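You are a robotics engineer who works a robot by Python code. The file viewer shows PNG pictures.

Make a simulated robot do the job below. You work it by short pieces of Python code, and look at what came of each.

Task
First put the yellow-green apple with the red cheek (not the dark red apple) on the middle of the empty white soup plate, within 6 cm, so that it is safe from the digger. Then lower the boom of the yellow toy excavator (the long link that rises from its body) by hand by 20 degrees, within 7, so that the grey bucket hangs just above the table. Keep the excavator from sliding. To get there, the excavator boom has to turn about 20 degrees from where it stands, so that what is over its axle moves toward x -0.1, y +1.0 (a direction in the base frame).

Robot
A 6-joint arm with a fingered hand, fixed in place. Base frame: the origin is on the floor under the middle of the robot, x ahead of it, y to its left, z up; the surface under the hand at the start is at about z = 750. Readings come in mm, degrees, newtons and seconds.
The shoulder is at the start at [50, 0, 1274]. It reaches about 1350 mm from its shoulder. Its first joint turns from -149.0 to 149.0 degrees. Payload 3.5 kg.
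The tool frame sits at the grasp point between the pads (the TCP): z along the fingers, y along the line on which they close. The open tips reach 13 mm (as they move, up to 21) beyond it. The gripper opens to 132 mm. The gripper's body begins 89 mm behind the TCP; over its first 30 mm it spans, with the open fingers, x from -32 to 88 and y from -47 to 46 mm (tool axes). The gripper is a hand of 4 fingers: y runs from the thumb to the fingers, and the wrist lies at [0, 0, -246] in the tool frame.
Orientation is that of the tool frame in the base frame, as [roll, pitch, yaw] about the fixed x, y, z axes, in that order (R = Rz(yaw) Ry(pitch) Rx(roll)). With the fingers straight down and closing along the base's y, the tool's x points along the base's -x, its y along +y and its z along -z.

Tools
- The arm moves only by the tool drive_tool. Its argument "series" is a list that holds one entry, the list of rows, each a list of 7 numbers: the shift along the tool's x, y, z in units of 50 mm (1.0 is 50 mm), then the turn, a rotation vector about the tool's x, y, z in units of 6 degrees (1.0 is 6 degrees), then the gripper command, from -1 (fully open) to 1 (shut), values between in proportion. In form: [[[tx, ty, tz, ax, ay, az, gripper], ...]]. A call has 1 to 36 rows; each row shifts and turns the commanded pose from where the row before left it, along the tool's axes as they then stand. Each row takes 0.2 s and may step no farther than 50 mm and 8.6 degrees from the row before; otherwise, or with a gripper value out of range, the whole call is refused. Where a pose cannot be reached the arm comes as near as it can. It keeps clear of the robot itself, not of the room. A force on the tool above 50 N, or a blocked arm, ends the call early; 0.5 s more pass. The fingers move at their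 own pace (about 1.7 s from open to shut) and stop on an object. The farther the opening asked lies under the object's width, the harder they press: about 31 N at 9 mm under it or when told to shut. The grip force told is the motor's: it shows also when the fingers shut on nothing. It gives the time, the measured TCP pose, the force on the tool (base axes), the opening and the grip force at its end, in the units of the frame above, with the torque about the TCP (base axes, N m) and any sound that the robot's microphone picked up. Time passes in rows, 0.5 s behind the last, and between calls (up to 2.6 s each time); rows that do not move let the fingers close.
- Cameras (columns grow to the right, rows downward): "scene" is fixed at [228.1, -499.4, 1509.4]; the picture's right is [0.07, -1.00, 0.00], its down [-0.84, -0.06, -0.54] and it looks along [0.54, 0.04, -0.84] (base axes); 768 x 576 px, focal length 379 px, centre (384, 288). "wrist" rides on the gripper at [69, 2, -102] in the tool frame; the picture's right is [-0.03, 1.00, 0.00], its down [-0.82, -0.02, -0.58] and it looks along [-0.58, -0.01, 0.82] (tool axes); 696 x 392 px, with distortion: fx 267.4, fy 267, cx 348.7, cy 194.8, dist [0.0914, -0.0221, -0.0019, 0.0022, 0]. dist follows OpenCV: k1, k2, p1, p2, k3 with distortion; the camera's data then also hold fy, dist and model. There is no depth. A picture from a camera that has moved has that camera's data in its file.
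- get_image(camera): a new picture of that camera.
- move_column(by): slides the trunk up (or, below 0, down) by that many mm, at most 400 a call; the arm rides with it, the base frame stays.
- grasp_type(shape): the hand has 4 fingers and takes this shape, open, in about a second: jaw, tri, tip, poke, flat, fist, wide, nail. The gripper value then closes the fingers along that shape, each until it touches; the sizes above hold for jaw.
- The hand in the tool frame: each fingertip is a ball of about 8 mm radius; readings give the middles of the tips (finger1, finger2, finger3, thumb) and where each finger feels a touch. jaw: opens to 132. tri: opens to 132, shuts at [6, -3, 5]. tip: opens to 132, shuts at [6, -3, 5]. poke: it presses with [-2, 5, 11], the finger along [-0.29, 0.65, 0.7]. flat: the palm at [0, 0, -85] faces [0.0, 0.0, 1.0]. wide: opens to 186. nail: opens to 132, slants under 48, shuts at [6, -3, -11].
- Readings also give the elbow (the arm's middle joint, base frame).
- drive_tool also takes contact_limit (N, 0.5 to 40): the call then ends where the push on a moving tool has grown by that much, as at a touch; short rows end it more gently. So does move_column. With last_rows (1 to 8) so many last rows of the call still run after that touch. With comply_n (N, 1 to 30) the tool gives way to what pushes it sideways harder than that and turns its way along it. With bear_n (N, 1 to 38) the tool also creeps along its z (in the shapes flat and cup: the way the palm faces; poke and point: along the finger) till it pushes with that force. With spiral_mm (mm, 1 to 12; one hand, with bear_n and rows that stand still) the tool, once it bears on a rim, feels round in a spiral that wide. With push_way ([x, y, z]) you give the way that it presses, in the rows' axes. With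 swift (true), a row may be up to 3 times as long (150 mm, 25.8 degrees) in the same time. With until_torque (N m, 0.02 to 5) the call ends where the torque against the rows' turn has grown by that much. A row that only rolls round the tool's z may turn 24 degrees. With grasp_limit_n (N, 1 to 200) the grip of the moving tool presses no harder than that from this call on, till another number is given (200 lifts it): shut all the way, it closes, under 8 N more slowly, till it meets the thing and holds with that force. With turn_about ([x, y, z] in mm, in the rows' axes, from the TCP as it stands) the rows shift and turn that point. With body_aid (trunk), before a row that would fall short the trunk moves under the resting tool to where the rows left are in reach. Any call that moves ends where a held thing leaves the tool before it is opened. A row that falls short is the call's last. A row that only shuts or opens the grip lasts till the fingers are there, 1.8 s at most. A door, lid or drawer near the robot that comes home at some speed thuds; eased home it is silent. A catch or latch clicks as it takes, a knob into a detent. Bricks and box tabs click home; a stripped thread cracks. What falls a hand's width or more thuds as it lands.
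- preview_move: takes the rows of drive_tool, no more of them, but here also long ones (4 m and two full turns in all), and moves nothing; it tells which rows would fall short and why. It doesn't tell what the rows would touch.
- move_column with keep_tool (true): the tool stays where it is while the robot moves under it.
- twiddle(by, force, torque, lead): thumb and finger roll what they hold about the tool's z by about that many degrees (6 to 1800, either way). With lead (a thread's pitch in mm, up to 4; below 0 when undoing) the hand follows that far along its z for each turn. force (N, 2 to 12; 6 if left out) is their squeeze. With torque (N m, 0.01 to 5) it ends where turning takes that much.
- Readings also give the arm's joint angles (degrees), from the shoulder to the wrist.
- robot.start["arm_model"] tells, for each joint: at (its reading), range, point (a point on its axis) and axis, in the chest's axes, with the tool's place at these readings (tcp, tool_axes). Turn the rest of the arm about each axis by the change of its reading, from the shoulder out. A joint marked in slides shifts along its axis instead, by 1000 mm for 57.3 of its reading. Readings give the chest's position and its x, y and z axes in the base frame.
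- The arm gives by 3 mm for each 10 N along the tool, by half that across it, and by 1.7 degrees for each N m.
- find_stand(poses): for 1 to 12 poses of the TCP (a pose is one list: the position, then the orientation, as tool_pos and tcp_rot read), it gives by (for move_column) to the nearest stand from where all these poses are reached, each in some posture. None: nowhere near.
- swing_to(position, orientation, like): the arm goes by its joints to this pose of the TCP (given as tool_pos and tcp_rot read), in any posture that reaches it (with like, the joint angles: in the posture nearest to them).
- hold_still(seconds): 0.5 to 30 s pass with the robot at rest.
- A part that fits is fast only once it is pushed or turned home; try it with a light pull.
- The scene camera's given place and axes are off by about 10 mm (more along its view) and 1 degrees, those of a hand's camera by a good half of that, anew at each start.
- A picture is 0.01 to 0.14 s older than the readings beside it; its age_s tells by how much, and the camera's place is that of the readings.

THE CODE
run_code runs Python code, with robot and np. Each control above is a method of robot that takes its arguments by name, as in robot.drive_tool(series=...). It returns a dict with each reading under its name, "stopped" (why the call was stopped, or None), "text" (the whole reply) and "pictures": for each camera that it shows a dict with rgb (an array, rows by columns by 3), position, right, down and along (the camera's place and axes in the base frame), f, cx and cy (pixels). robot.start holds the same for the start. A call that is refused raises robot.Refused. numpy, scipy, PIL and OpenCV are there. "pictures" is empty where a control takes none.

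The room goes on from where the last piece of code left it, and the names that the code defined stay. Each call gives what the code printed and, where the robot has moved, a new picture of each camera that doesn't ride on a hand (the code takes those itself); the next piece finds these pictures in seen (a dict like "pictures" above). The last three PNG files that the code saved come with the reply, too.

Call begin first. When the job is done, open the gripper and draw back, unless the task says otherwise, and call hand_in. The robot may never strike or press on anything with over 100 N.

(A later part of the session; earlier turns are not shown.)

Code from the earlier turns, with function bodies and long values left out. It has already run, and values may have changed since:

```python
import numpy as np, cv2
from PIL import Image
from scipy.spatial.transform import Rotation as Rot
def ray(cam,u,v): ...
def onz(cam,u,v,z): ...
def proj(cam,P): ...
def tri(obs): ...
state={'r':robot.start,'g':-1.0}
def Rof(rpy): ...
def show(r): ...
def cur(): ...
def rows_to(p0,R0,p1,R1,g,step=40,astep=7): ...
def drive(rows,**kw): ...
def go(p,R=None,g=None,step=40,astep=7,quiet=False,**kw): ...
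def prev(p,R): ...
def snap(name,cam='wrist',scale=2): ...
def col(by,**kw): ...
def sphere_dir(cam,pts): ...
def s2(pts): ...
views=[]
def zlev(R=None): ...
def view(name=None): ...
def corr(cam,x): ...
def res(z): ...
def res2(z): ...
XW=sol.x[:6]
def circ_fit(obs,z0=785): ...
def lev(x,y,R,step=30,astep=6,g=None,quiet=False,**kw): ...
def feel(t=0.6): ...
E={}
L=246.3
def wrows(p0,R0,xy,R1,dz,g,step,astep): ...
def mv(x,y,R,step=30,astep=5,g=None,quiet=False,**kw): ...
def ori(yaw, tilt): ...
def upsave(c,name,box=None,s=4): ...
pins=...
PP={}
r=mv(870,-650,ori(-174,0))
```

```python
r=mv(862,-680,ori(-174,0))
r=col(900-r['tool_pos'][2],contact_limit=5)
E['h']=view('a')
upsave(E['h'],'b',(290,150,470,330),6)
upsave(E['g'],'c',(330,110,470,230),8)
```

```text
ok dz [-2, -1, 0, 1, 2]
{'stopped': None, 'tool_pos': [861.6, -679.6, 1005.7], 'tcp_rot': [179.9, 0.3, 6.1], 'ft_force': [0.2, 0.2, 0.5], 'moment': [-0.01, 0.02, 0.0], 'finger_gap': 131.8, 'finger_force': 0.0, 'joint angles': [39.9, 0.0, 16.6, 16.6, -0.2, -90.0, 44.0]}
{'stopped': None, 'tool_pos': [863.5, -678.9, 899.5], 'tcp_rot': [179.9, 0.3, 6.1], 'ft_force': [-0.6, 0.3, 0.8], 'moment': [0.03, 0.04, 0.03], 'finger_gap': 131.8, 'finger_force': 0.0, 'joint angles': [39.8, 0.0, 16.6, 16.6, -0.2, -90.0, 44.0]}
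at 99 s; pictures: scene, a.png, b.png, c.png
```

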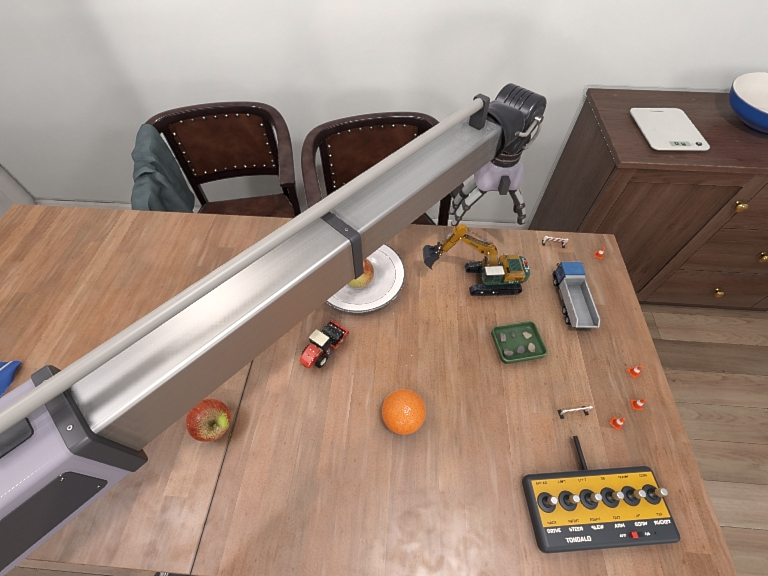

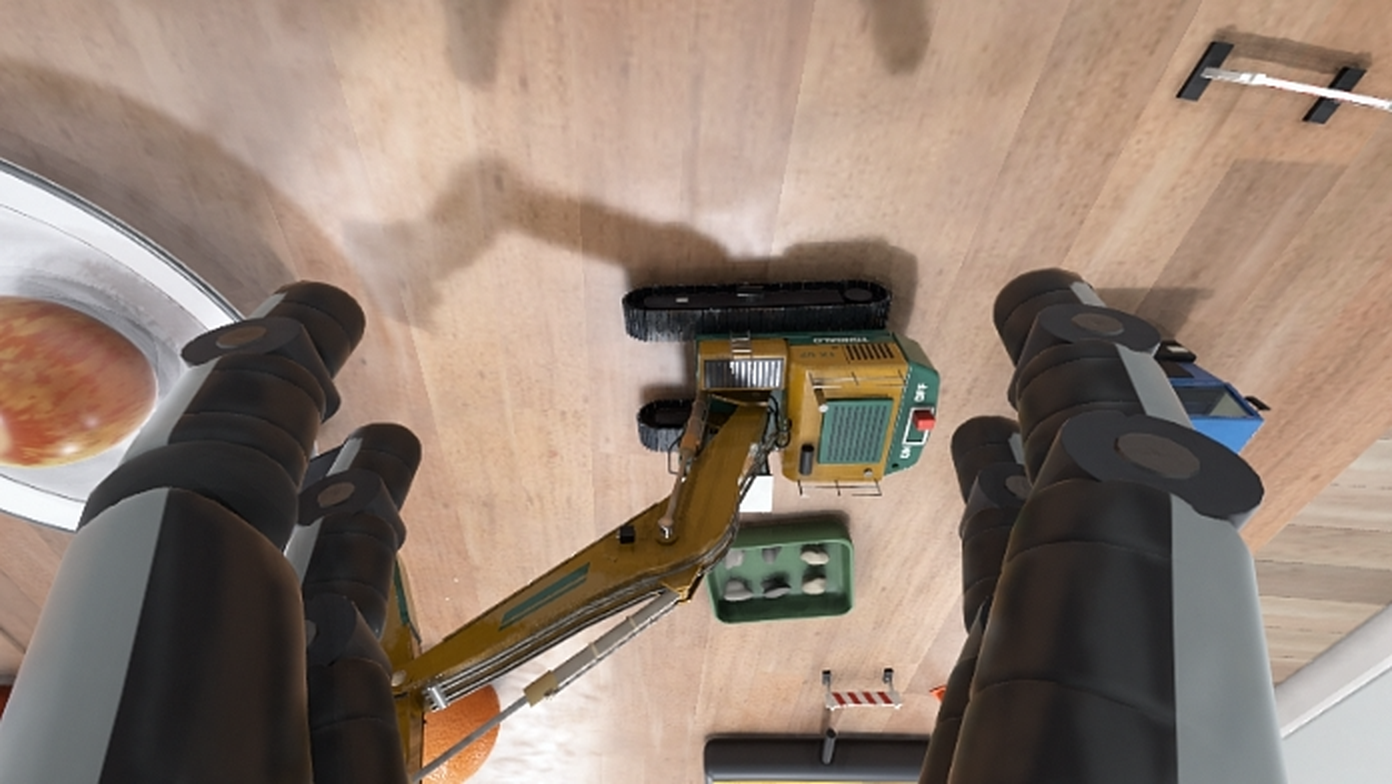

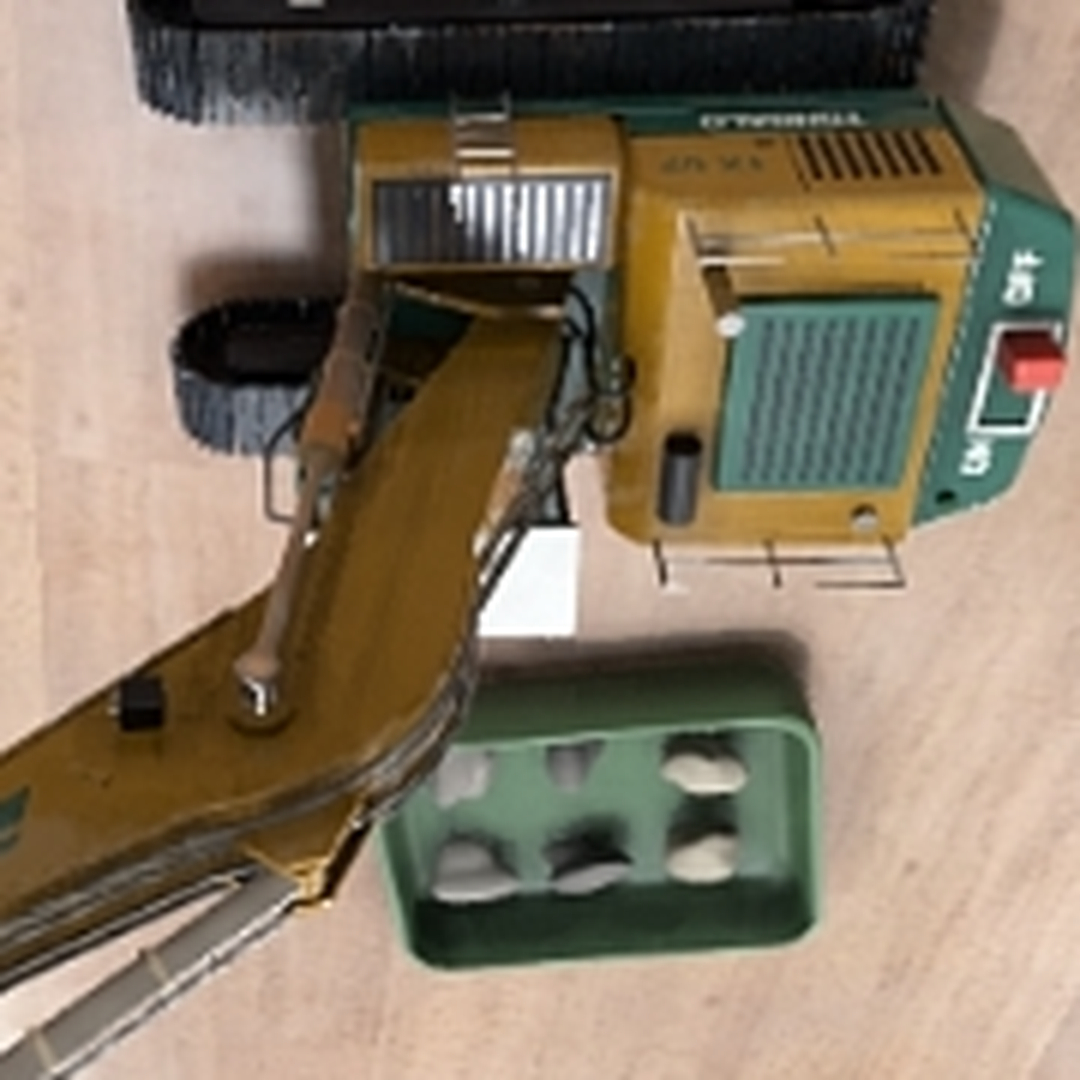

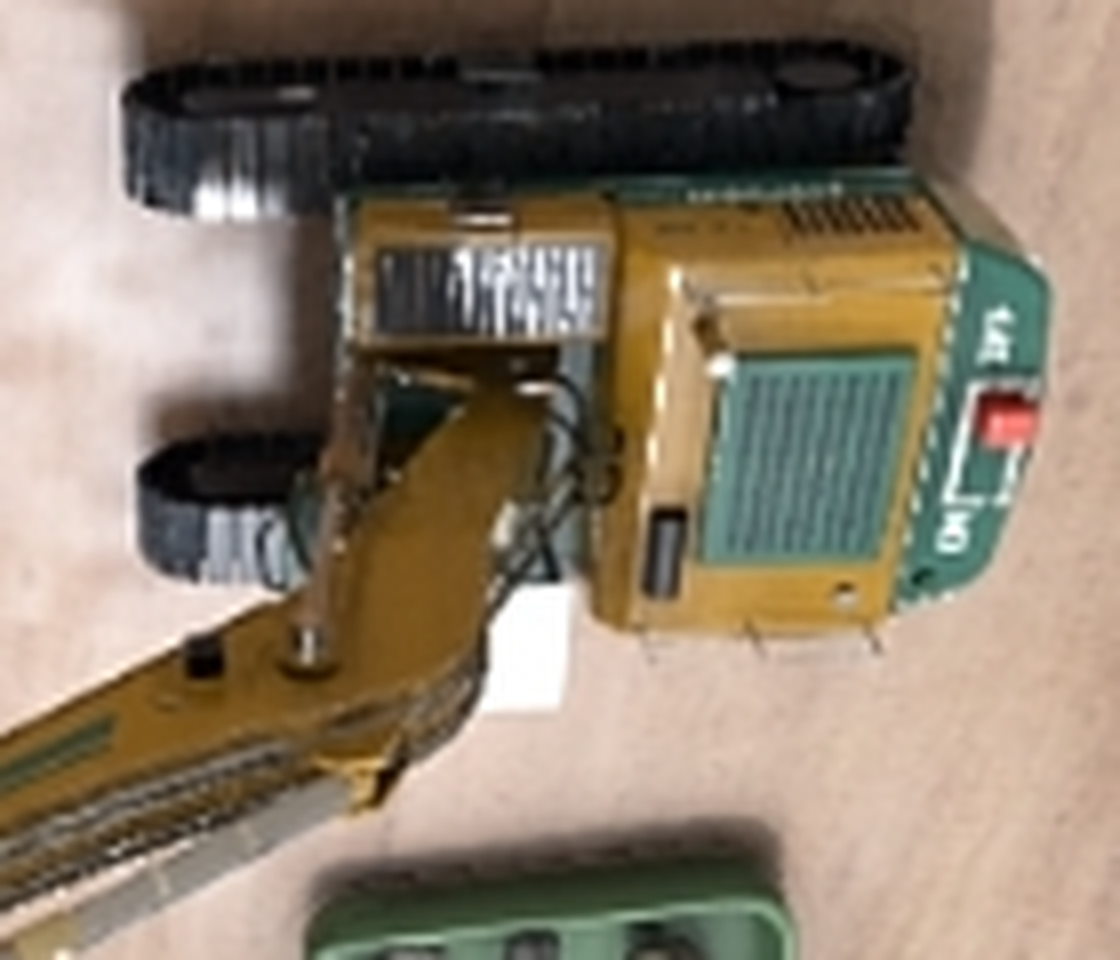

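```python
H=corr(E['h'],XW);G=corr(E['g'],XW);F=corr(E['f'],XW)
def cp(u,v,box,s): return ((u+.5)/s-.5+box[0],(v+.5)/s-.5+box[1])
hb=(290,150);gb=(330,110)
for n,a,b in [('axle',(530,285),(518,365)),('Afar',(260,700),(308,645)),('lampfar',(140,703),(203,657)),('brk',(548,314),(535,388)),('exh',(731,324),(718,366))]:
    print(n,tri([(H,*cp(*a,hb,6)),(G,*cp(*b,gb,8))]))
for n,uv,z in [('topL',(668,297),950),('topR',(706,297),950),('bkL',(641,86),872),('bkR',(732,86),872),('trL',(630,222),765),('trR',(768,215),765),('trL2',(657,222),765),('trR2',(740,215),765),('backR',(761,385),765)]:
    print(n,onz(F,*s2([uv])[0],z))
print('Bfar',tri([(H,*s2([(398,679)])[0]),(G,*s2([(587,445)])[0])]))
print('trackfar front', tri([(H,*s2([(623,301)])[0]),(G,*s2([(690,244)])[0])]),'back',tri([(H,*s2([(891,294)])[0]),(G,*s2([(888,238)])[0])]))
```

```text
axle (array([ 797. , -712.6,  801.7]), [np.float64(0.8799643593667891), np.float64(0.8799643593668453)])
Afar (array([ 792.9, -676.8,  878.4]), [np.float64(0.6726166358941249), np.float64(0.6726166358940084)])
lampfar (array([ 788.9, -663.8,  876.7]), [np.float64(0.9045884195785148), np.float64(0.9045884195785164)])
brk (array([ 795.8, -714.9,  806.9]), [np.float64(0.7418025333100163), np.float64(0.7418025333102047)])
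exh (array([ 810.3, -735.1,  826.3]), [np.float64(0.912409350486963), np.float64(0.9124093504869772)])
topL [ 769.1 -621.1  950. ]
topR [ 780.8 -620.1  950. ]
bkL [ 752.7 -575.1  872. ]
bkR [ 786.1 -572.3  872. ]
trL [ 737.4 -659.4  765. ]
trR [ 822.4 -647.9  765. ]
trL2 [ 754.2 -657.9  765. ]
trR2 [ 805.2 -649.3  765. ]
backR [ 837.7 -774.1  765. ]
Bfar (array([ 780.2, -609.2,  920. ]), [np.float64(0.5409996580591925), np.float64(0.5409996580591769)])
trackfar front (array([ 824. , -649.6,  773.9]), [np.float64(0.23559717235747185), np.float64(0.23559717235770908)]) back (array([ 833.4, -772.7,  764.8]), [np.float64(1.1532892154439718), np.float64(1.1532892154438674)])
at 99 s; pictures: none, as the robot has not moved
```

```python
r=col(1020-r['tool_pos'][2])
mids=np.array([(782.7,-679.5),(772.9,-611.2),(780.5,-666.1),(775,-620.5),(769.4,-573.7)])
k=np.polyfit(mids[:,1],mids[:,0],1); print(k*100, np.polyval(k,mids[:,1])-mids[:,0])
U=np.array([k[0],1,0]);U/=np.linalg.norm(U); N=np.array([U[1],-U[0],0]); Z=np.array([0,0,1.])
O=np.array([np.polyval(k,-713.8),-713.8,801.]); print(O,U*100,np.degrees(np.arctan2(-U[0],U[1])))
def sh(P): d=np.array(P)-O; return np.array([d@U,d[2],d@N])
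for n,P in PP.items(): print(n,sh(P))
def rect(cam,n=-7,s0=-80,s1=200,h0=-60,h1=170,sc=4):
    ss,hh=np.meshgrid(np.arange(s0,s1,1/sc),np.arange(h1,h0,-1/sc))
    P=O+ss.reshape(-1,1)*U+hh.reshape(-1,1)*Z+n*N
    d=P-cam['position']; x=(d@cam['right'])/(d@cam['along']); y=(d@cam['down'])/(d@cam['along'])
    k1,k2,p1,p2,k3=cam['dist']; r2=x*x+y*y; f=1+k1*r2+k2*r2**2
    u=cam['f']*(x*f+2*p1*x*y+p2*(r2+2*x*x))+cam['cx']; v=cam['fy']*(y*f+p1*(r2+2*y*y)+2*p2*x*y)+cam['cy']
    im=cv2.remap(cam['rgb'],u.reshape(ss.shape).astype('f4'),v.reshape(ss.shape).astype('f4'),cv2.INTER_CUBIC)
    return im,(lambda s,h:(int(round((s-s0)*sc)),int(round((h1-h)*sc))))
im,px=rect(corr(E['d'],XW)); im0=im.copy()
for s in range(-80,200,20): cv2.line(im,px(s,-60),px(s,170),(0,160,255),1); cv2.putText(im,str(s),px(s+1,-56),0,.5,(0,0,0),1)
for h in range(-60,170,20): cv2.line(im,px(-80,h),px(200,h),(0,160,255),1); cv2.putText(im,str(h),px(-79,h+1),0,.5,(255,0,0),1)
for s,h in [(0,0),(53,88),(84,106)]: cv2.circle(im,px(s,h),32,(255,0,0),2)
Image.fromarray(im).save('a.png')
```

```text
{'stopped': None, 'tool_pos': [862.8, -679.2, 1020.2], 'tcp_rot': [179.9, 0.3, 6.1], 'ft_force': [0.3, -0.4, 0.0], 'moment': [0.01, 0.02, 0.02], 'finger_gap': 131.8, 'finger_force': 0.1, 'joint angles': [39.8, 0.0, 16.6, 16.6, -0.2, -90.0, 44.0]}
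[  -12.7 69625.3] [-0.4  0.8  0.1 -0.1 -0.5]
[ 786.7 -713.8  801. ] [-12.6  99.2   0. ] 7.220951896992863
A [ 33.2  74.7 -10. ]
B [102.4 120.1  -8.4]
C [ 93.4 142.7  -4. ]
D [137.8  71.9  -7.1]
K [132.9  81.   -7.9]
tooth [152.2  25.8 -15.8]
lamp [46.8 75.7 -8.7]
top [103.8 150.   -4.7]
plate [ 31.5 -35.1 -41.9]
roofF [ 32.9  27.6 -36.6]
roofB [ -6.3  27.4 -36.9]
at 101 s; pictures: scene, a.png
```

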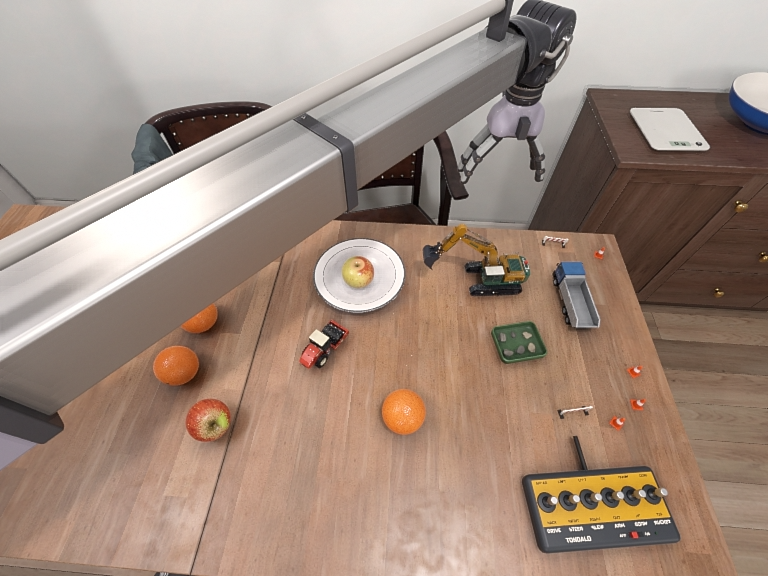

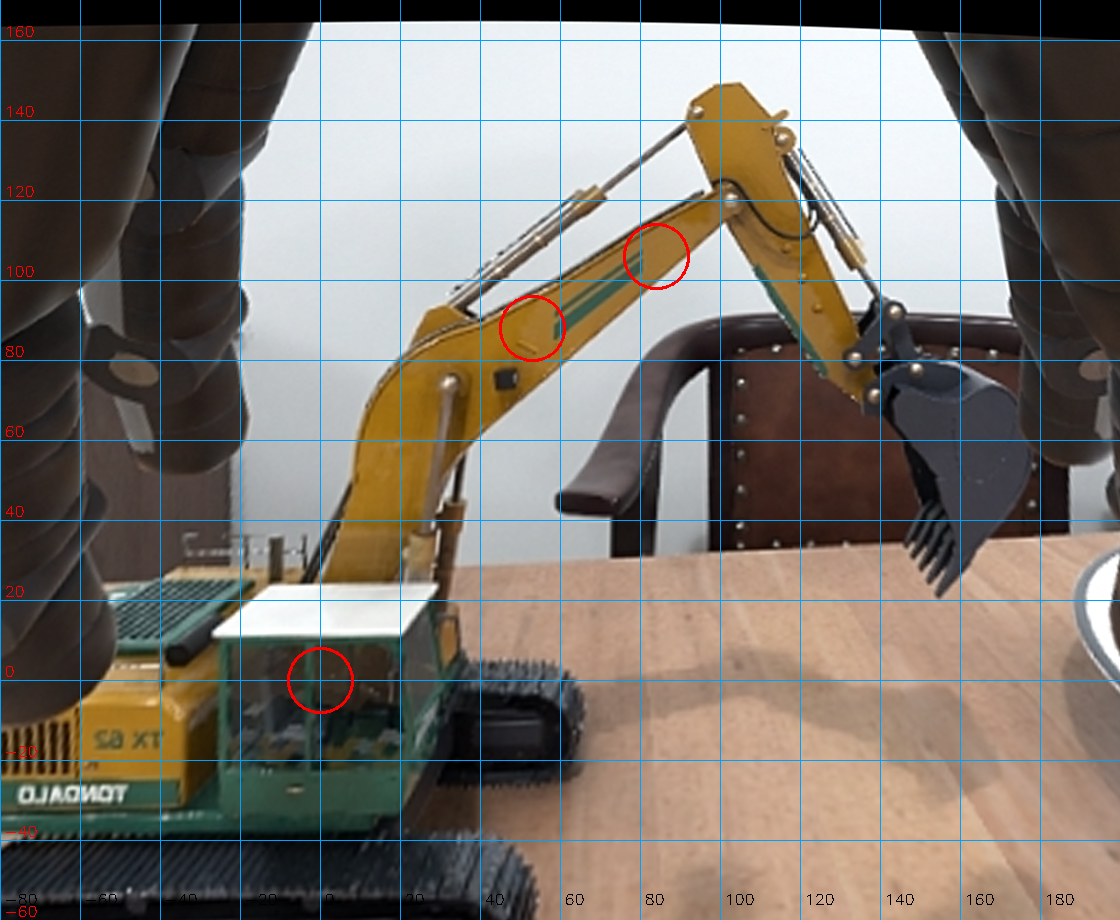

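```python
YAW=np.degrees(np.arctan2(-U[1],-U[0])); print(YAW)
T0=29.
RG=ori(YAW,-T0); print(RG.apply([0,0,1])*100,RG.apply([0,1,0])*100,N*100)
TIP0=O+67*U+95.5*Z
TCP0=TIP0-RG.apply([0,0,5.]); print(TCP0)
r=mv(790,-650,ori(YAW,0),g=0.2)
r=mv(TCP0[0],TCP0[1],RG,step=20,astep=4)
r=col(965-r['tool_pos'][2],contact_limit=4)
c=view('a'); print(r['text']); print(sh(r['tool_pos']),sh(TCP0))
```

```text
-82.77904810300714
[ -6.1  48.1 -87.5] [99.2 12.6  0. ] [99.2 12.6  0. ]
[ 778.6 -649.7  900.9]
ok dz [-2, -1, 0, 1]
{'stopped': None, 'tool_pos': [790.2, -648.3, 1019.9], 'tcp_rot': [179.6, -0.1, 97.2], 'ft_force': [-0.8, 0.3, 0.6], 'moment': [-0.05, 0.03, 0.01], 'finger_gap': 52.9, 'finger_force': 0.1, 'joint angles': [41.3, 0.0, 14.4, 14.4, 0.3, -89.9, -48.4]}
ok dz [-2, -1, 0, 1, 2]
{'stopped': None, 'tool_pos': [776.9, -649.3, 1050.3], 'tcp_rot': [180.0, -28.9, 97.1], 'ft_force': [-0.5, 0.2, -1.0], 'moment': [0.03, -0.01, 0.02], 'finger_gap': 52.9, 'finger_force': 0.0, 'joint angles': [46.0, 0.0, 16.9, 16.9, 18.3, -112.7, -49.4]}
{'stopped': None, 'tool_pos': [778.0, -650.5, 966.5], 'tcp_rot': [180.0, -28.9, 97.1], 'ft_force': [0.6, -1.0, 0.4], 'moment': [-0.02, -0.03, -0.01], 'finger_gap': 52.9, 'finger_force': 0.1, 'joint angles': [46.0, 0.0, 16.9, 16.9, 18.3, -112.7, -49.4]}
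clock: 112.8
tool_pos: [778.0, -650.5, 966.5]
tcp_rot: [180.0, -28.9, 97.1]
ft_force: [0.6, -1.0, 0.4]
moment: [-0.02, -0.03, -0.01]
finger_gap: 52.9
finger_force: 0.1
shape: jaw
fingertips: [[18.6, 34.4, 4.7], [-17.6, 33.6, 5.9], [-17.9, -34.9, 4.8], [18.8, -34.7, 4.3]]
joint angles: [46.0, 0.0, 16.9, 16.9, 18.3, -112.7, -49.4]
elbow: [723.6, -695.7, 1184.0]
trunk travel left (down, up): [-846.0, 124.0]
chest position: [1.3, 0.4, 1181.0]
chest axes: [[1.0, 0.0, 0.0], [0.0, 1.0, 0.0], [0.0, 0.0, 1.0]]
[ 63.9 165.5  -0.7] [64.6 99.9 -0. ]
at 113 s; pictures: scene, a.png
```

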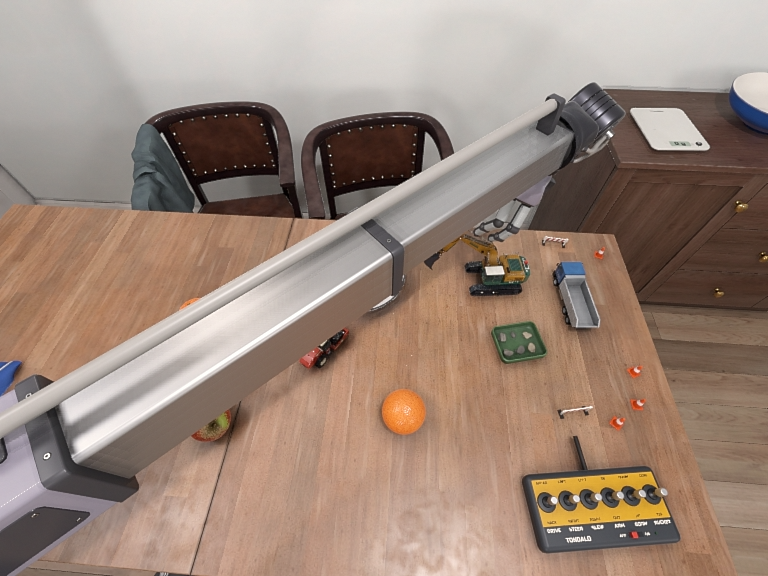

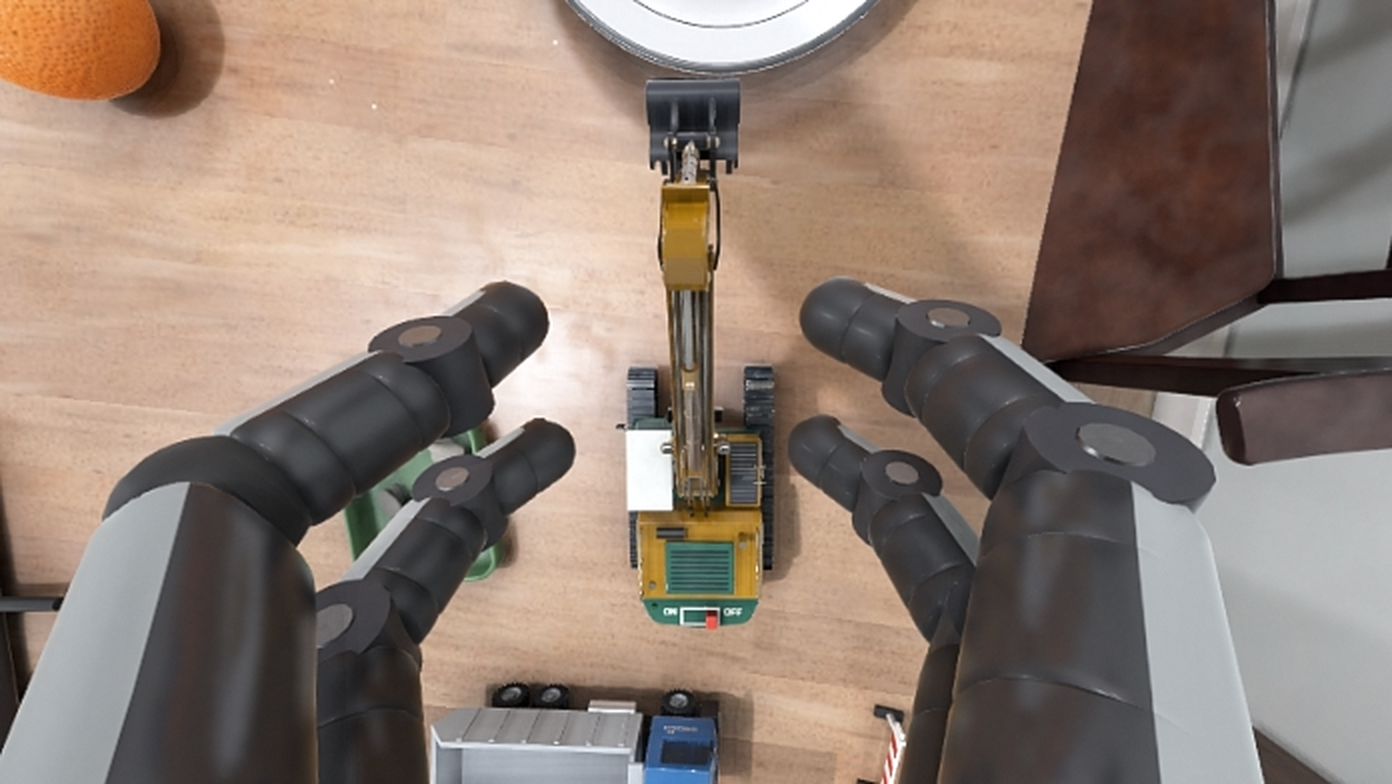

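```python
r=col(TCP0[2]-r['tool_pos'][2],contact_limit=3)
f0=feel(1.0); r=state['r']; print(f0,sh(r['tool_pos']),r['moment'], r['fingertips'])
c=view(); cc=corr(c,XW); G0=c
im=cv2.resize(c['rgb'][40:340,200:500],None,fx=4,fy=4,interpolation=cv2.INTER_CUBIC)
def mark(im,uv,col_): cv2.drawMarker(im,(int(round((uv[0]-200+.5)*4-.5)),int(round((uv[1]-40+.5)*4-.5))),col_,cv2.MARKER_CROSS,14,1)
for s,h in [(51,87),(83,104),(100,150),(33,75)]:
    for n in (-7,7): mark(im,proj(cc,O+s*U+h*Z+n*N)[0],(255,0,0))
p,R=cur()
for t in r['fingertips']: mark(im,proj(cc,p+R.apply(t))[0],(0,255,0)); print(sh(p+R.apply(t)))
for x in (-18,18): mark(im,proj(cc,p+R.apply([x,0,5]))[0],(0,255,255))
Image.fromarray(im).save('a.png')
```

```text
{'stopped': None, 'tool_pos': [776.8, -649.5, 899.4], 'tcp_rot': [180.0, -28.9, 97.1], 'ft_force': [0.1, 0.0, -0.7], 'moment': [0.01, 0.02, 0.04], 'finger_gap': 52.9, 'finger_force': 0.2, 'joint angles': [46.0, 0.0, 16.9, 16.9, 18.3, -112.7, -49.4]}
[-0.2  0.  -0.1] [65.  98.6 -1.8] [-0.02, 0.0, -0.01] [[18.6, 34.4, 4.7], [-17.6, 33.6, 5.9], [-17.9, -34.9, 4.8], [18.8, -34.7, 4.3]]
[ 83.5 103.5  32.6]
[52.4 84.9 31.7]
[ 51.8  85.7 -36.8]
[ 83.7 103.9 -36.5]
at 118 s; pictures: scene, a.png
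```

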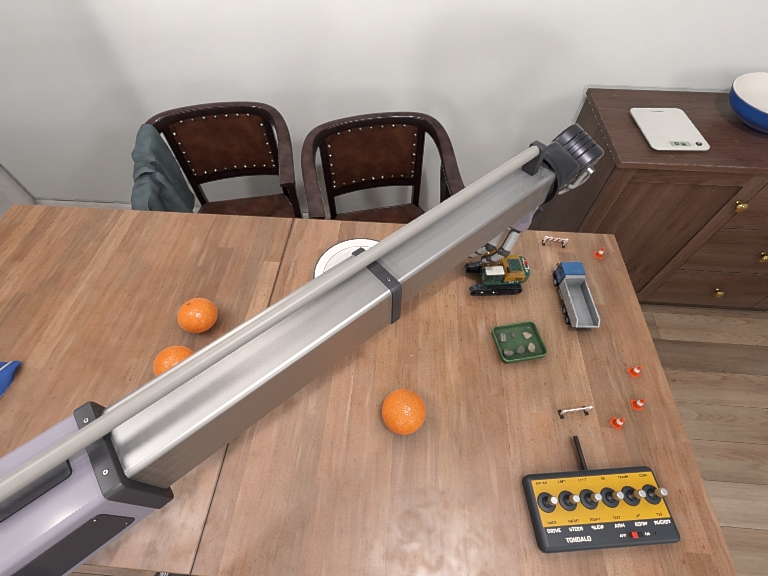

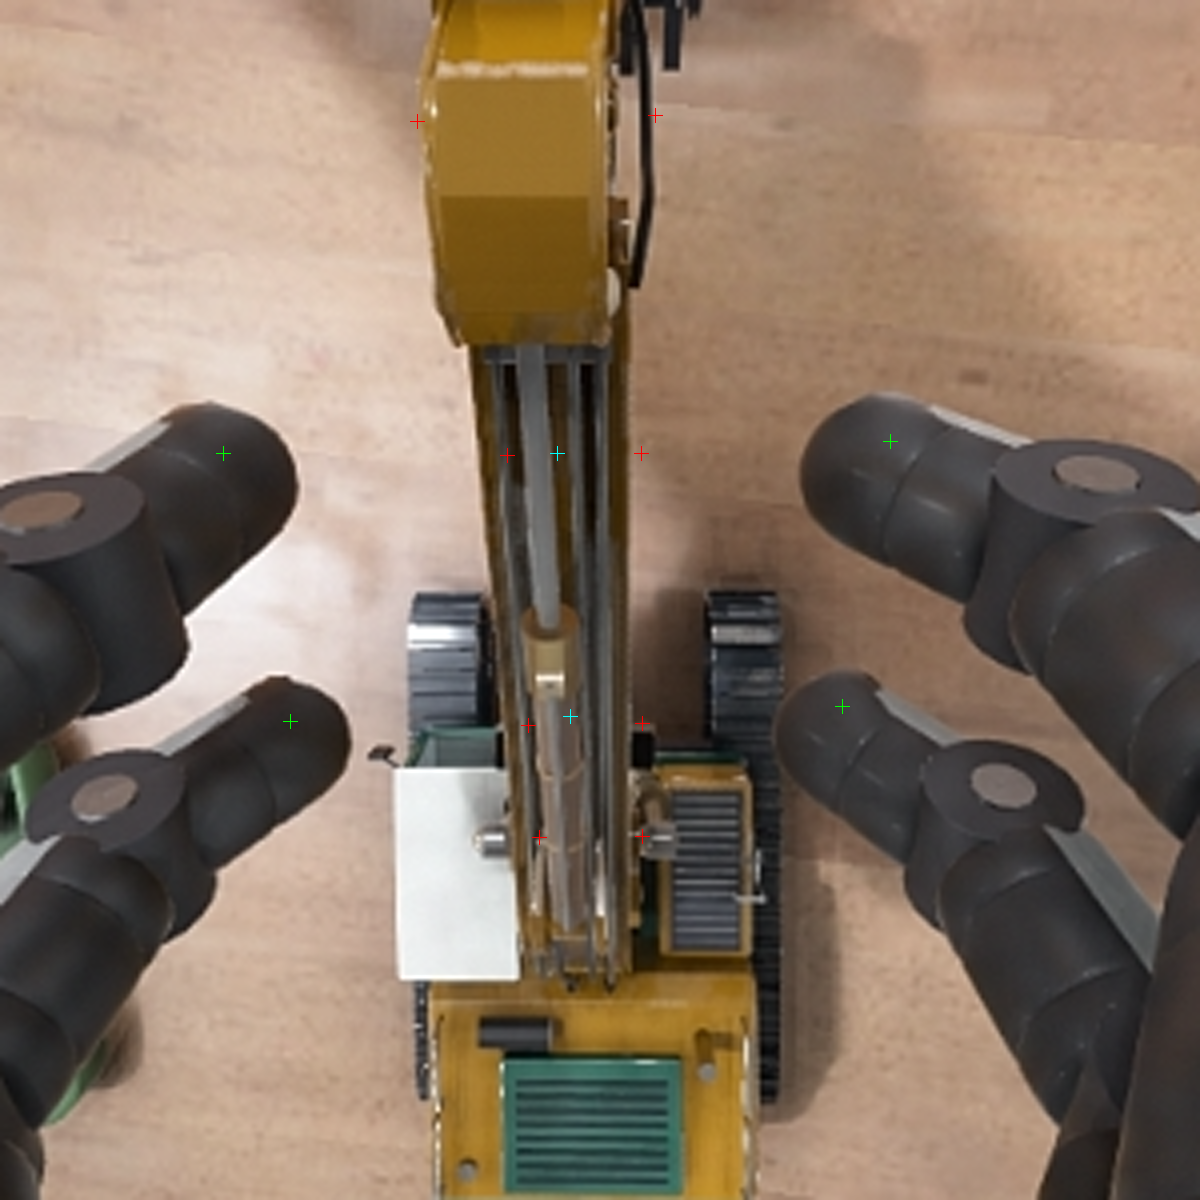

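```python
r=drive([[0,0,0,0,0,0,0.6]]*3,grasp_limit_n=5)
print(r['finger_gap'],sh(r['tool_pos']))
r=drive([[0,0,0,0,0,0,1.0]]*5,grasp_limit_n=5)
print(r['text'])
f=feel(1.0); r=state['r']; print(f,sh(r['tool_pos']))
def crop4(c,name):
    Image.fromarray(cv2.resize(c['rgb'][20:380,200:500],None,fx=3,fy=3,interpolation=cv2.INTER_CUBIC)).save(name+'.png')
G1=view(); crop4(G1,'a')
```

```text
26.7 [65.  98.6 -1.8]
clock: 122.4
tool_pos: [776.3, -649.7, 899.6]
tcp_rot: [-180.0, -29.0, 97.2]
ft_force: [1.2, 1.4, -0.1]
mean force: [0.09, 0.52, 0.44]
moment: [0.02, -0.09, 0.08]
finger_gap: 8.0
finger_force: 4.9
shape: jaw
fingertips: [[17.3, 13.4, 5.3], [-17.5, 12.6, 4.3], [-17.6, -11.0, 4.4], [18.4, -10.7, 3.9]]
touch: [[18.2, 8.1, 4.8], [-21.1, 8.9, 6.9], [-17.6, -6.7, 4.6], [18.9, -5.3, 4.9]]
joint angles: [46.0, 0.0, 16.9, 16.9, 18.3, -112.7, -49.5]
elbow: [722.9, -697.3, 1115.0]
joints allow a turn about the tool's z of: [220.0, -120.0]
trunk travel left (down, up): [-780.0, 190.0]
chest position: [0.3, 0.3, 1115.0]
chest axes: [[1.0, 0.0, -0.0001], [0.0, 1.0, -0.0001], [0.0001, 0.0001, 1.0]]
[ 1.2  1.3 -0. ] [63.3 97.8 -3.6]
at 123 s; pictures: scene, a.png
```

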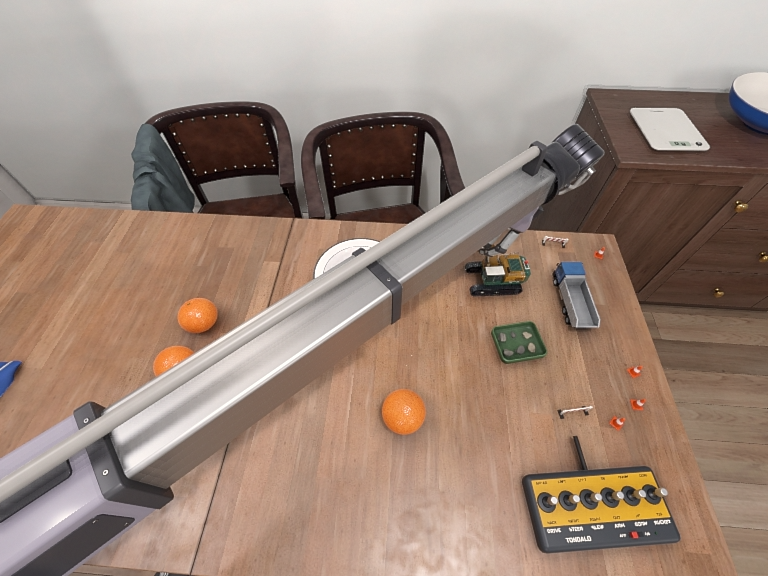

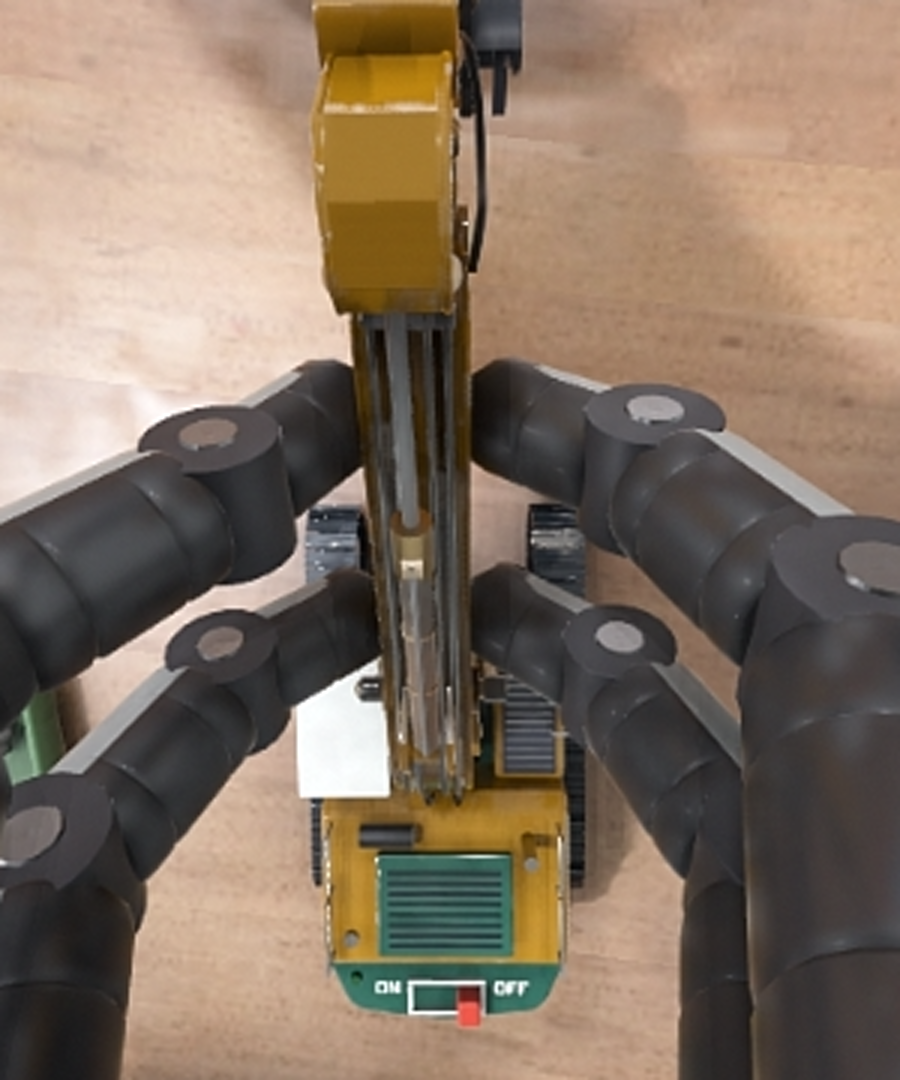

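```python
g0=corr(G0,XW)
GR=[tri([(g0,*cp(*a,(200,40),4)),(H,*cp(*b,hb,6))]) for a,b in [((503,1058),(715,490)),((683,1055),(725,300))]]
print(GR)
ZG=np.mean([g[0][2] for g in GR])
def top(cam,z,s0,s1,n0,n1,sc=4):
    nn,ss=np.meshgrid(np.arange(n0,n1,1/sc),np.arange(s1,s0,-1/sc))
    P=O+ss.reshape(-1,1)*U+nn.reshape(-1,1)*N; P[:,2]=z
    d=P-cam['position']; x=(d@cam['right'])/(d@cam['along']); y=(d@cam['down'])/(d@cam['along'])
    k1,k2,p1,p2,k3=cam['dist']; r2=x*x+y*y; f=1+k1*r2+k2*r2**2
    u=cam['f']*(x*f+2*p1*x*y+p2*(r2+2*x*x))+cam['cx']; v=cam['fy']*(y*f+p1*(r2+2*y*y)+2*p2*x*y)+cam['cy']
    return cv2.remap(cam['rgb'],u.reshape(ss.shape).astype('f4'),v.reshape(ss.shape).astype('f4'),cv2.INTER_CUBIC)
TPL=top(g0,ZG,-70,-25,-25,25)
def bodyshift(c):
    im=top(corr(c,XW),ZG,-90,-5,-45,45)
    m=cv2.matchTemplate(im,TPL,cv2.TM_CCOEFF_NORMED); _,q,_,(x,y)=cv2.minMaxLoc(m)
    return dict(ds=20-y/4,dn=x/4-20,q=round(q,2))
print(bodyshift(G1))
PG,RG0=cur(); PG=PG.copy()
phi=0.
def arcpose(ph):
    Q=Rot.from_rotvec(-np.radians(ph)*N); return O+Q.apply(PG-O),Q*RG0
print(sh(arcpose(0)[0]),sh(arcpose(20)[0]))
pend=0.
def arcstep(d,n=4):
    global phi,pend
    rows=[]
    pa,Ra=arcpose(phi); hw=(pa-Ra.apply([0,0,L]))[2]
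    for i in range(1,n+1):
        pb,Rb=arcpose(phi+d*i/n); dh=(pb-Rb.apply([0,0,L]))[2]-hw; pb=pb-[0,0,dh]
        rows.append([*map(float,Ra.inv().apply(pb-pa)/50),*map(float,np.degrees((Ra.inv()*Rb).as_rotvec())/6),1.0]); pa,Ra=pb,Rb
    t=robot.preview_move(series=[rows])['text']
    if not t.startswith('every'): print('PREVIEW',t); return False
    r=drive(rows,contact_limit=8)
    if r['stopped'] or 'out of reach' in r['text']: print(r['text']); return False
    phi+=d
    f1=np.array(r['ft_force'])
    pend+=dh
    if abs(pend)>=0.9:
        r=robot.move_column(by=float(pend)); state['r']=r; pend=0.
    f=feel(0.6); p,R=cur(); c=view()
    zt=R.apply([0,0,1]); 
    print('phi',phi,'tilt %.1f'%np.degrees(np.arctan2(zt@U,-zt[2])),'err',sh(p)-sh(arcpose(phi)[0]),'f1',f1,'f',f,state['r']['moment'],state['r']['finger_gap'],bodyshift(c))
    return True
for i in range(2):
    if not arcstep(2.5): break
print(state['r']['text'])
crop4(views[-1],'a')
```

```text
[(array([ 771. , -743.8,  815.7]), [np.float64(1.786487616018295), np.float64(1.7864876160183085)]), (array([ 805.8, -738.4,  816. ]), [np.float64(2.340200664445987), np.float64(2.3402006644458786)])]
{'ds': 0.25, 'dn': -0.75, 'q': 0.96}
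[63.3 97.8 -3.6] [92.9 70.3 -3.6]
phi 2.5 tilt 26.3 err [-0.5 -0.2  1.8] f1 [1.5 2.4 5.4] f [ 0.4 -0.8 -0.1] [-0.1, -0.02, 0.07] 8.1 {'ds': -3.5, 'dn': 1.25, 'q': 0.95}
phi 5.0 tilt 24.0 err [-0.3 -0.8  2.2] f1 [0.7 1.7 3. ] f [ 0.2 -0.2 -0.1] [-0.05, -0.01, 0.04] 8.1 {'ds': -1.25, 'dn': 0.0, 'q': 0.92}
clock: 128.6
tool_pos: [776.4, -643.3, 892.1]
tcp_rot: [180.0, -24.0, 97.4]
ft_force: [0.0, -0.9, -0.3]
mean force: [0.25, -0.25, -0.11]
moment: [-0.05, -0.01, 0.04]
finger_gap: 8.1
finger_force: 5.1
shape: jaw
fingertips: [[17.3, 13.4, 5.3], [-17.5, 12.6, 4.3], [-17.6, -11.0, 4.4], [19.0, -10.5, 5.6]]
touch: [[18.2, 8.4, 5.6], [-19.2, 8.1, 5.6], [-19.3, -5.6, 5.8], [18.3, -4.2, 5.6]]
joint angles: [45.1, 0.0, 16.2, 16.2, 15.2, -108.8, -50.0]
elbow: [720.4, -672.0, 1120.8]
trunk travel left (down, up): [-784.0, 186.0]
chest position: [0.0, -0.4, 1118.1]
chest axes: [[1.0, 0.0, -0.0002], [0.0, 1.0, 0.0002], [0.0002, -0.0002, 1.0]]
at 129 s; pictures: scene, a.png
```

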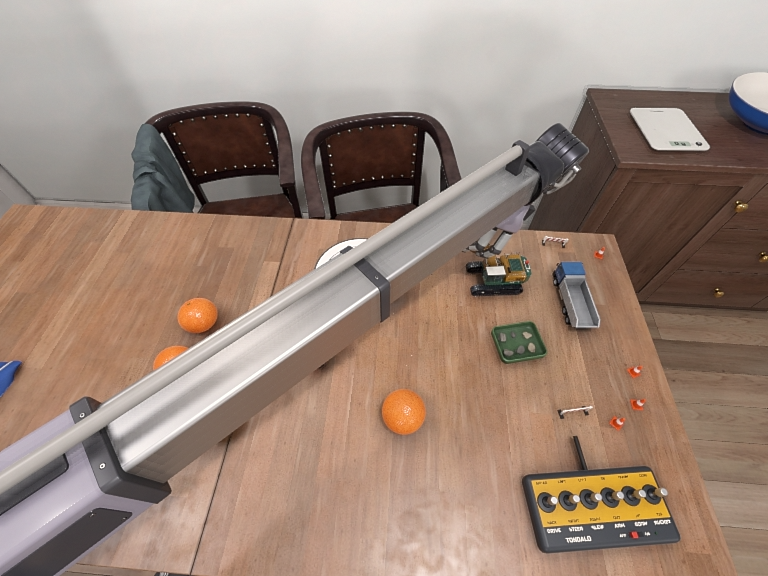

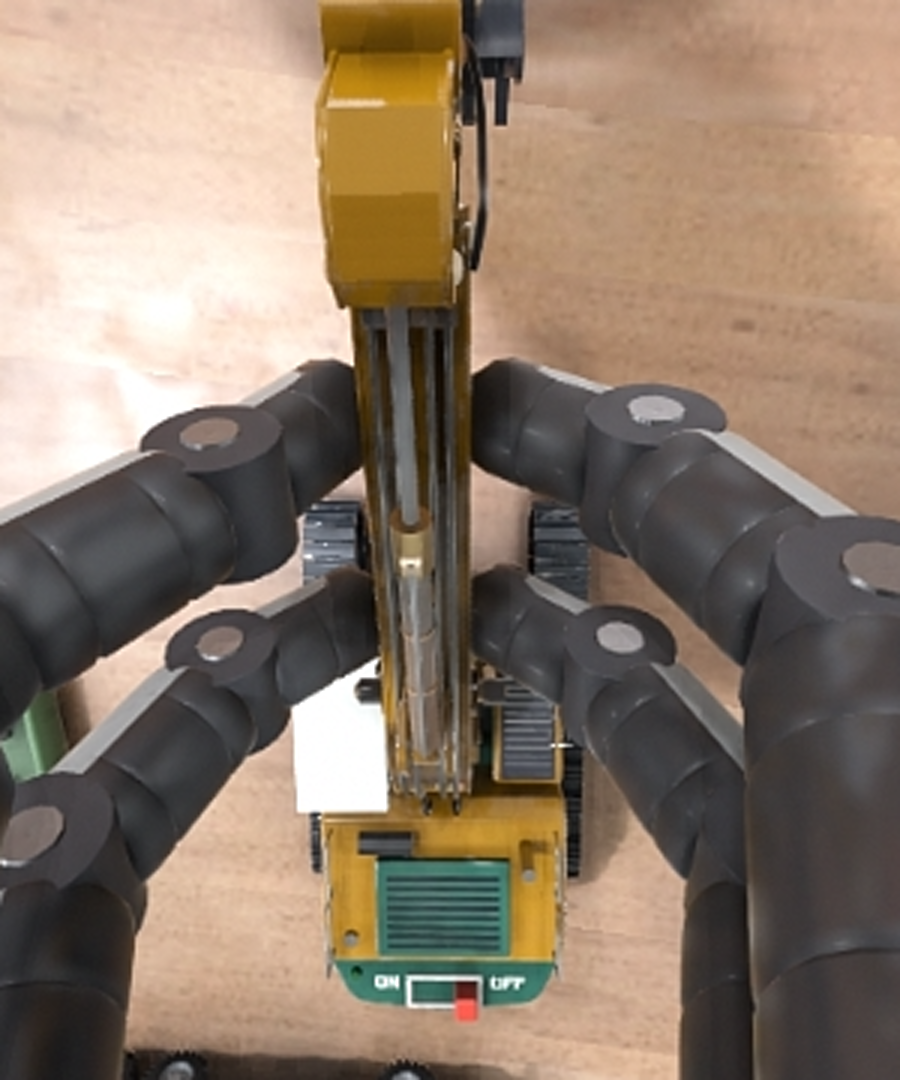

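```python
for i in range(3):
    if not arcstep(2.5): break
crop4(views[-1],'a')
```

```text
phi 7.5 tilt 21.7 err [-0.7 -0.   2.4] f1 [0.5 0.  1.9] f [ 0.1 -0.4 -0.1] [0.01, 0.01, 0.05] 7.9 {'ds': -0.75, 'dn': -1.0, 'q': 0.89}
phi 10.0 tilt 19.0 err [-1.6  1.1  3.1] f1 [ 0.7 -0.1 -0.1] f [0.2 0.5 0.5] [0.01, -0.03, 0.07] 7.9 {'ds': -0.5, 'dn': 0.25, 'q': 0.86}
phi 12.5 tilt 16.5 err [-0.7  0.5  2.9] f1 [ 0.4 -0.5 -0.6] f [ 0.2 -0.3  0.1] [0.03, -0.01, 0.05] 7.9 {'ds': 0.25, 'dn': 0.0, 'q': 0.81}
at 134 s; pictures: scene, a.png
```

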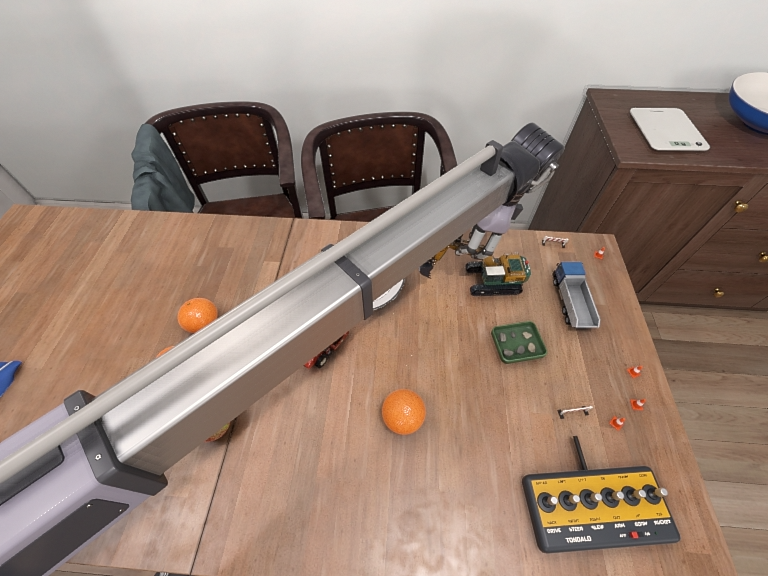

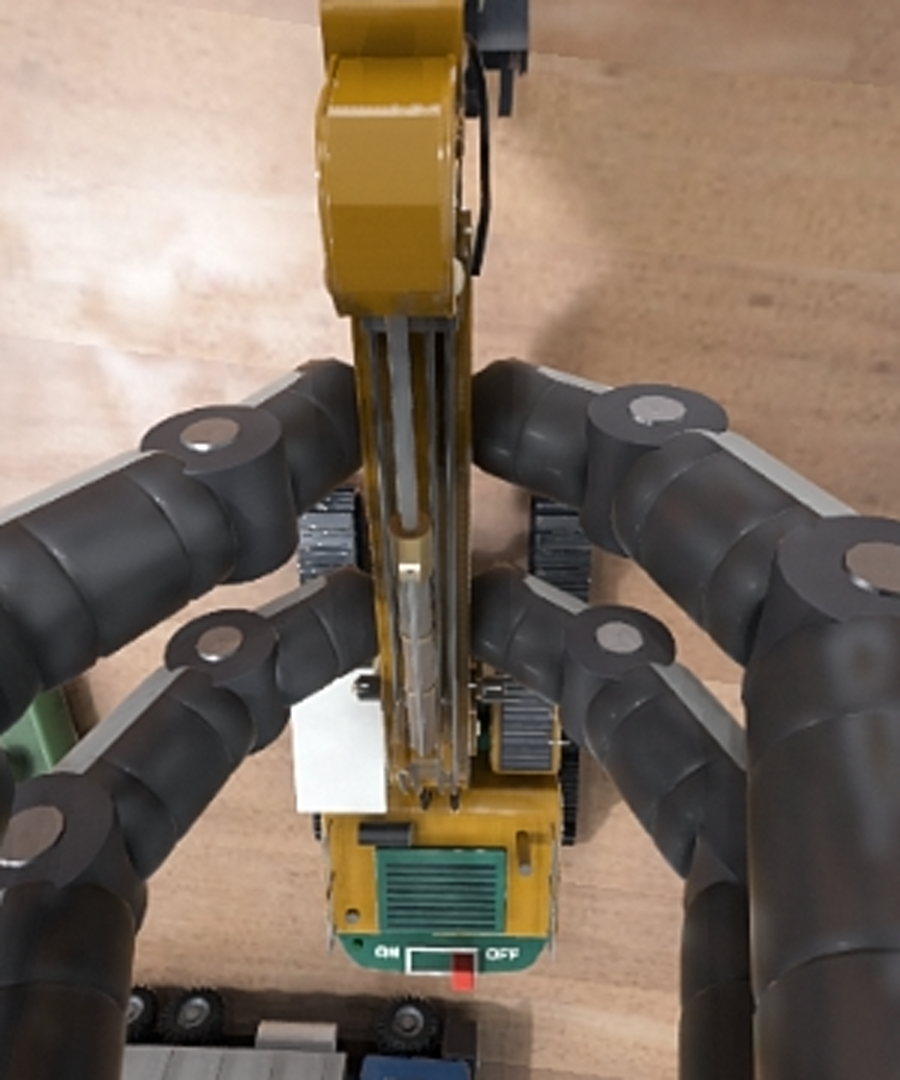

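```python
for i in range(5):
    if not arcstep(1.5,n=3): break
print(state['r']['text'])
crop4(views[-1],'a')
```

```text
phi 14.0 tilt 15.1 err [-0.4  2.4  2.7] f1 [ 1.  -0.7 -0.1] f [ 0.2 -0.6 -0.1] [0.03, -0.07, 0.06] 8.1 {'ds': 2.25, 'dn': -0.5, 'q': 0.8}
phi 15.5 tilt 13.8 err [-0.7  2.3  2.9] f1 [-0.4 -0.6 -0.5] f [-0.3 -0.7 -0. ] [-0.01, -0.05, 0.02] 8.1 {'ds': 2.75, 'dn': -1.75, 'q': 0.8}
phi 17.0 tilt 12.2 err [-1.   1.2  3.5] f1 [-0.3  0.5 -0.3] f [-0.5  0.1  0.1] [0.04, 0.02, 0.03] 8.4 {'ds': 2.75, 'dn': 0.25, 'q': 0.8}
phi 18.5 tilt 10.7 err [-1.   1.   2.6] f1 [ 1.1 -0.7  0.3] f [-0.   1.4  1.7] [-0.02, -0.05, 0.03] 8.5 {'ds': 3.75, 'dn': -1.75, 'q': 0.8}
phi 20.0 tilt 9.1 err [-1.4  1.6  1.9] f1 [1.7 0.6 0.1] f [0.3 1.2 1. ] [0.02, -0.02, 0.11] 8.4 {'ds': -0.25, 'dn': 0.25, 'q': 0.78}
clock: 144.0
tool_pos: [773.5, -623.3, 872.9]
tcp_rot: [179.9, -9.1, 97.2]
ft_force: [0.0, 0.9, 1.4]
mean force: [0.3, 1.19, 1.0]
moment: [0.02, -0.02, 0.11]
finger_gap: 8.4
finger_force: 4.9
shape: jaw
fingertips: [[17.3, 13.4, 5.3], [-18.3, 12.5, 4.8], [-17.6, -11.0, 4.4], [19.2, -10.1, 5.4]]
touch: [[19.0, 7.9, 4.8], [-19.1, 8.9, 5.4], [-18.4, -5.0, 5.3], [18.4, -5.1, 4.9]]
joint angles: [42.2, 0.0, 14.4, 14.4, 5.9, -96.8, -49.1]
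elbow: [706.9, -594.0, 1115.9]
trunk travel left (down, up): [-780.0, 190.0]
chest position: [-1.1, 0.7, 1115.1]
chest axes: [[1.0, 0.0, 0.0001], [0.0, 1.0, -0.0002], [-0.0001, 0.0002, 1.0]]
at 144 s; pictures: scene, a.png
```

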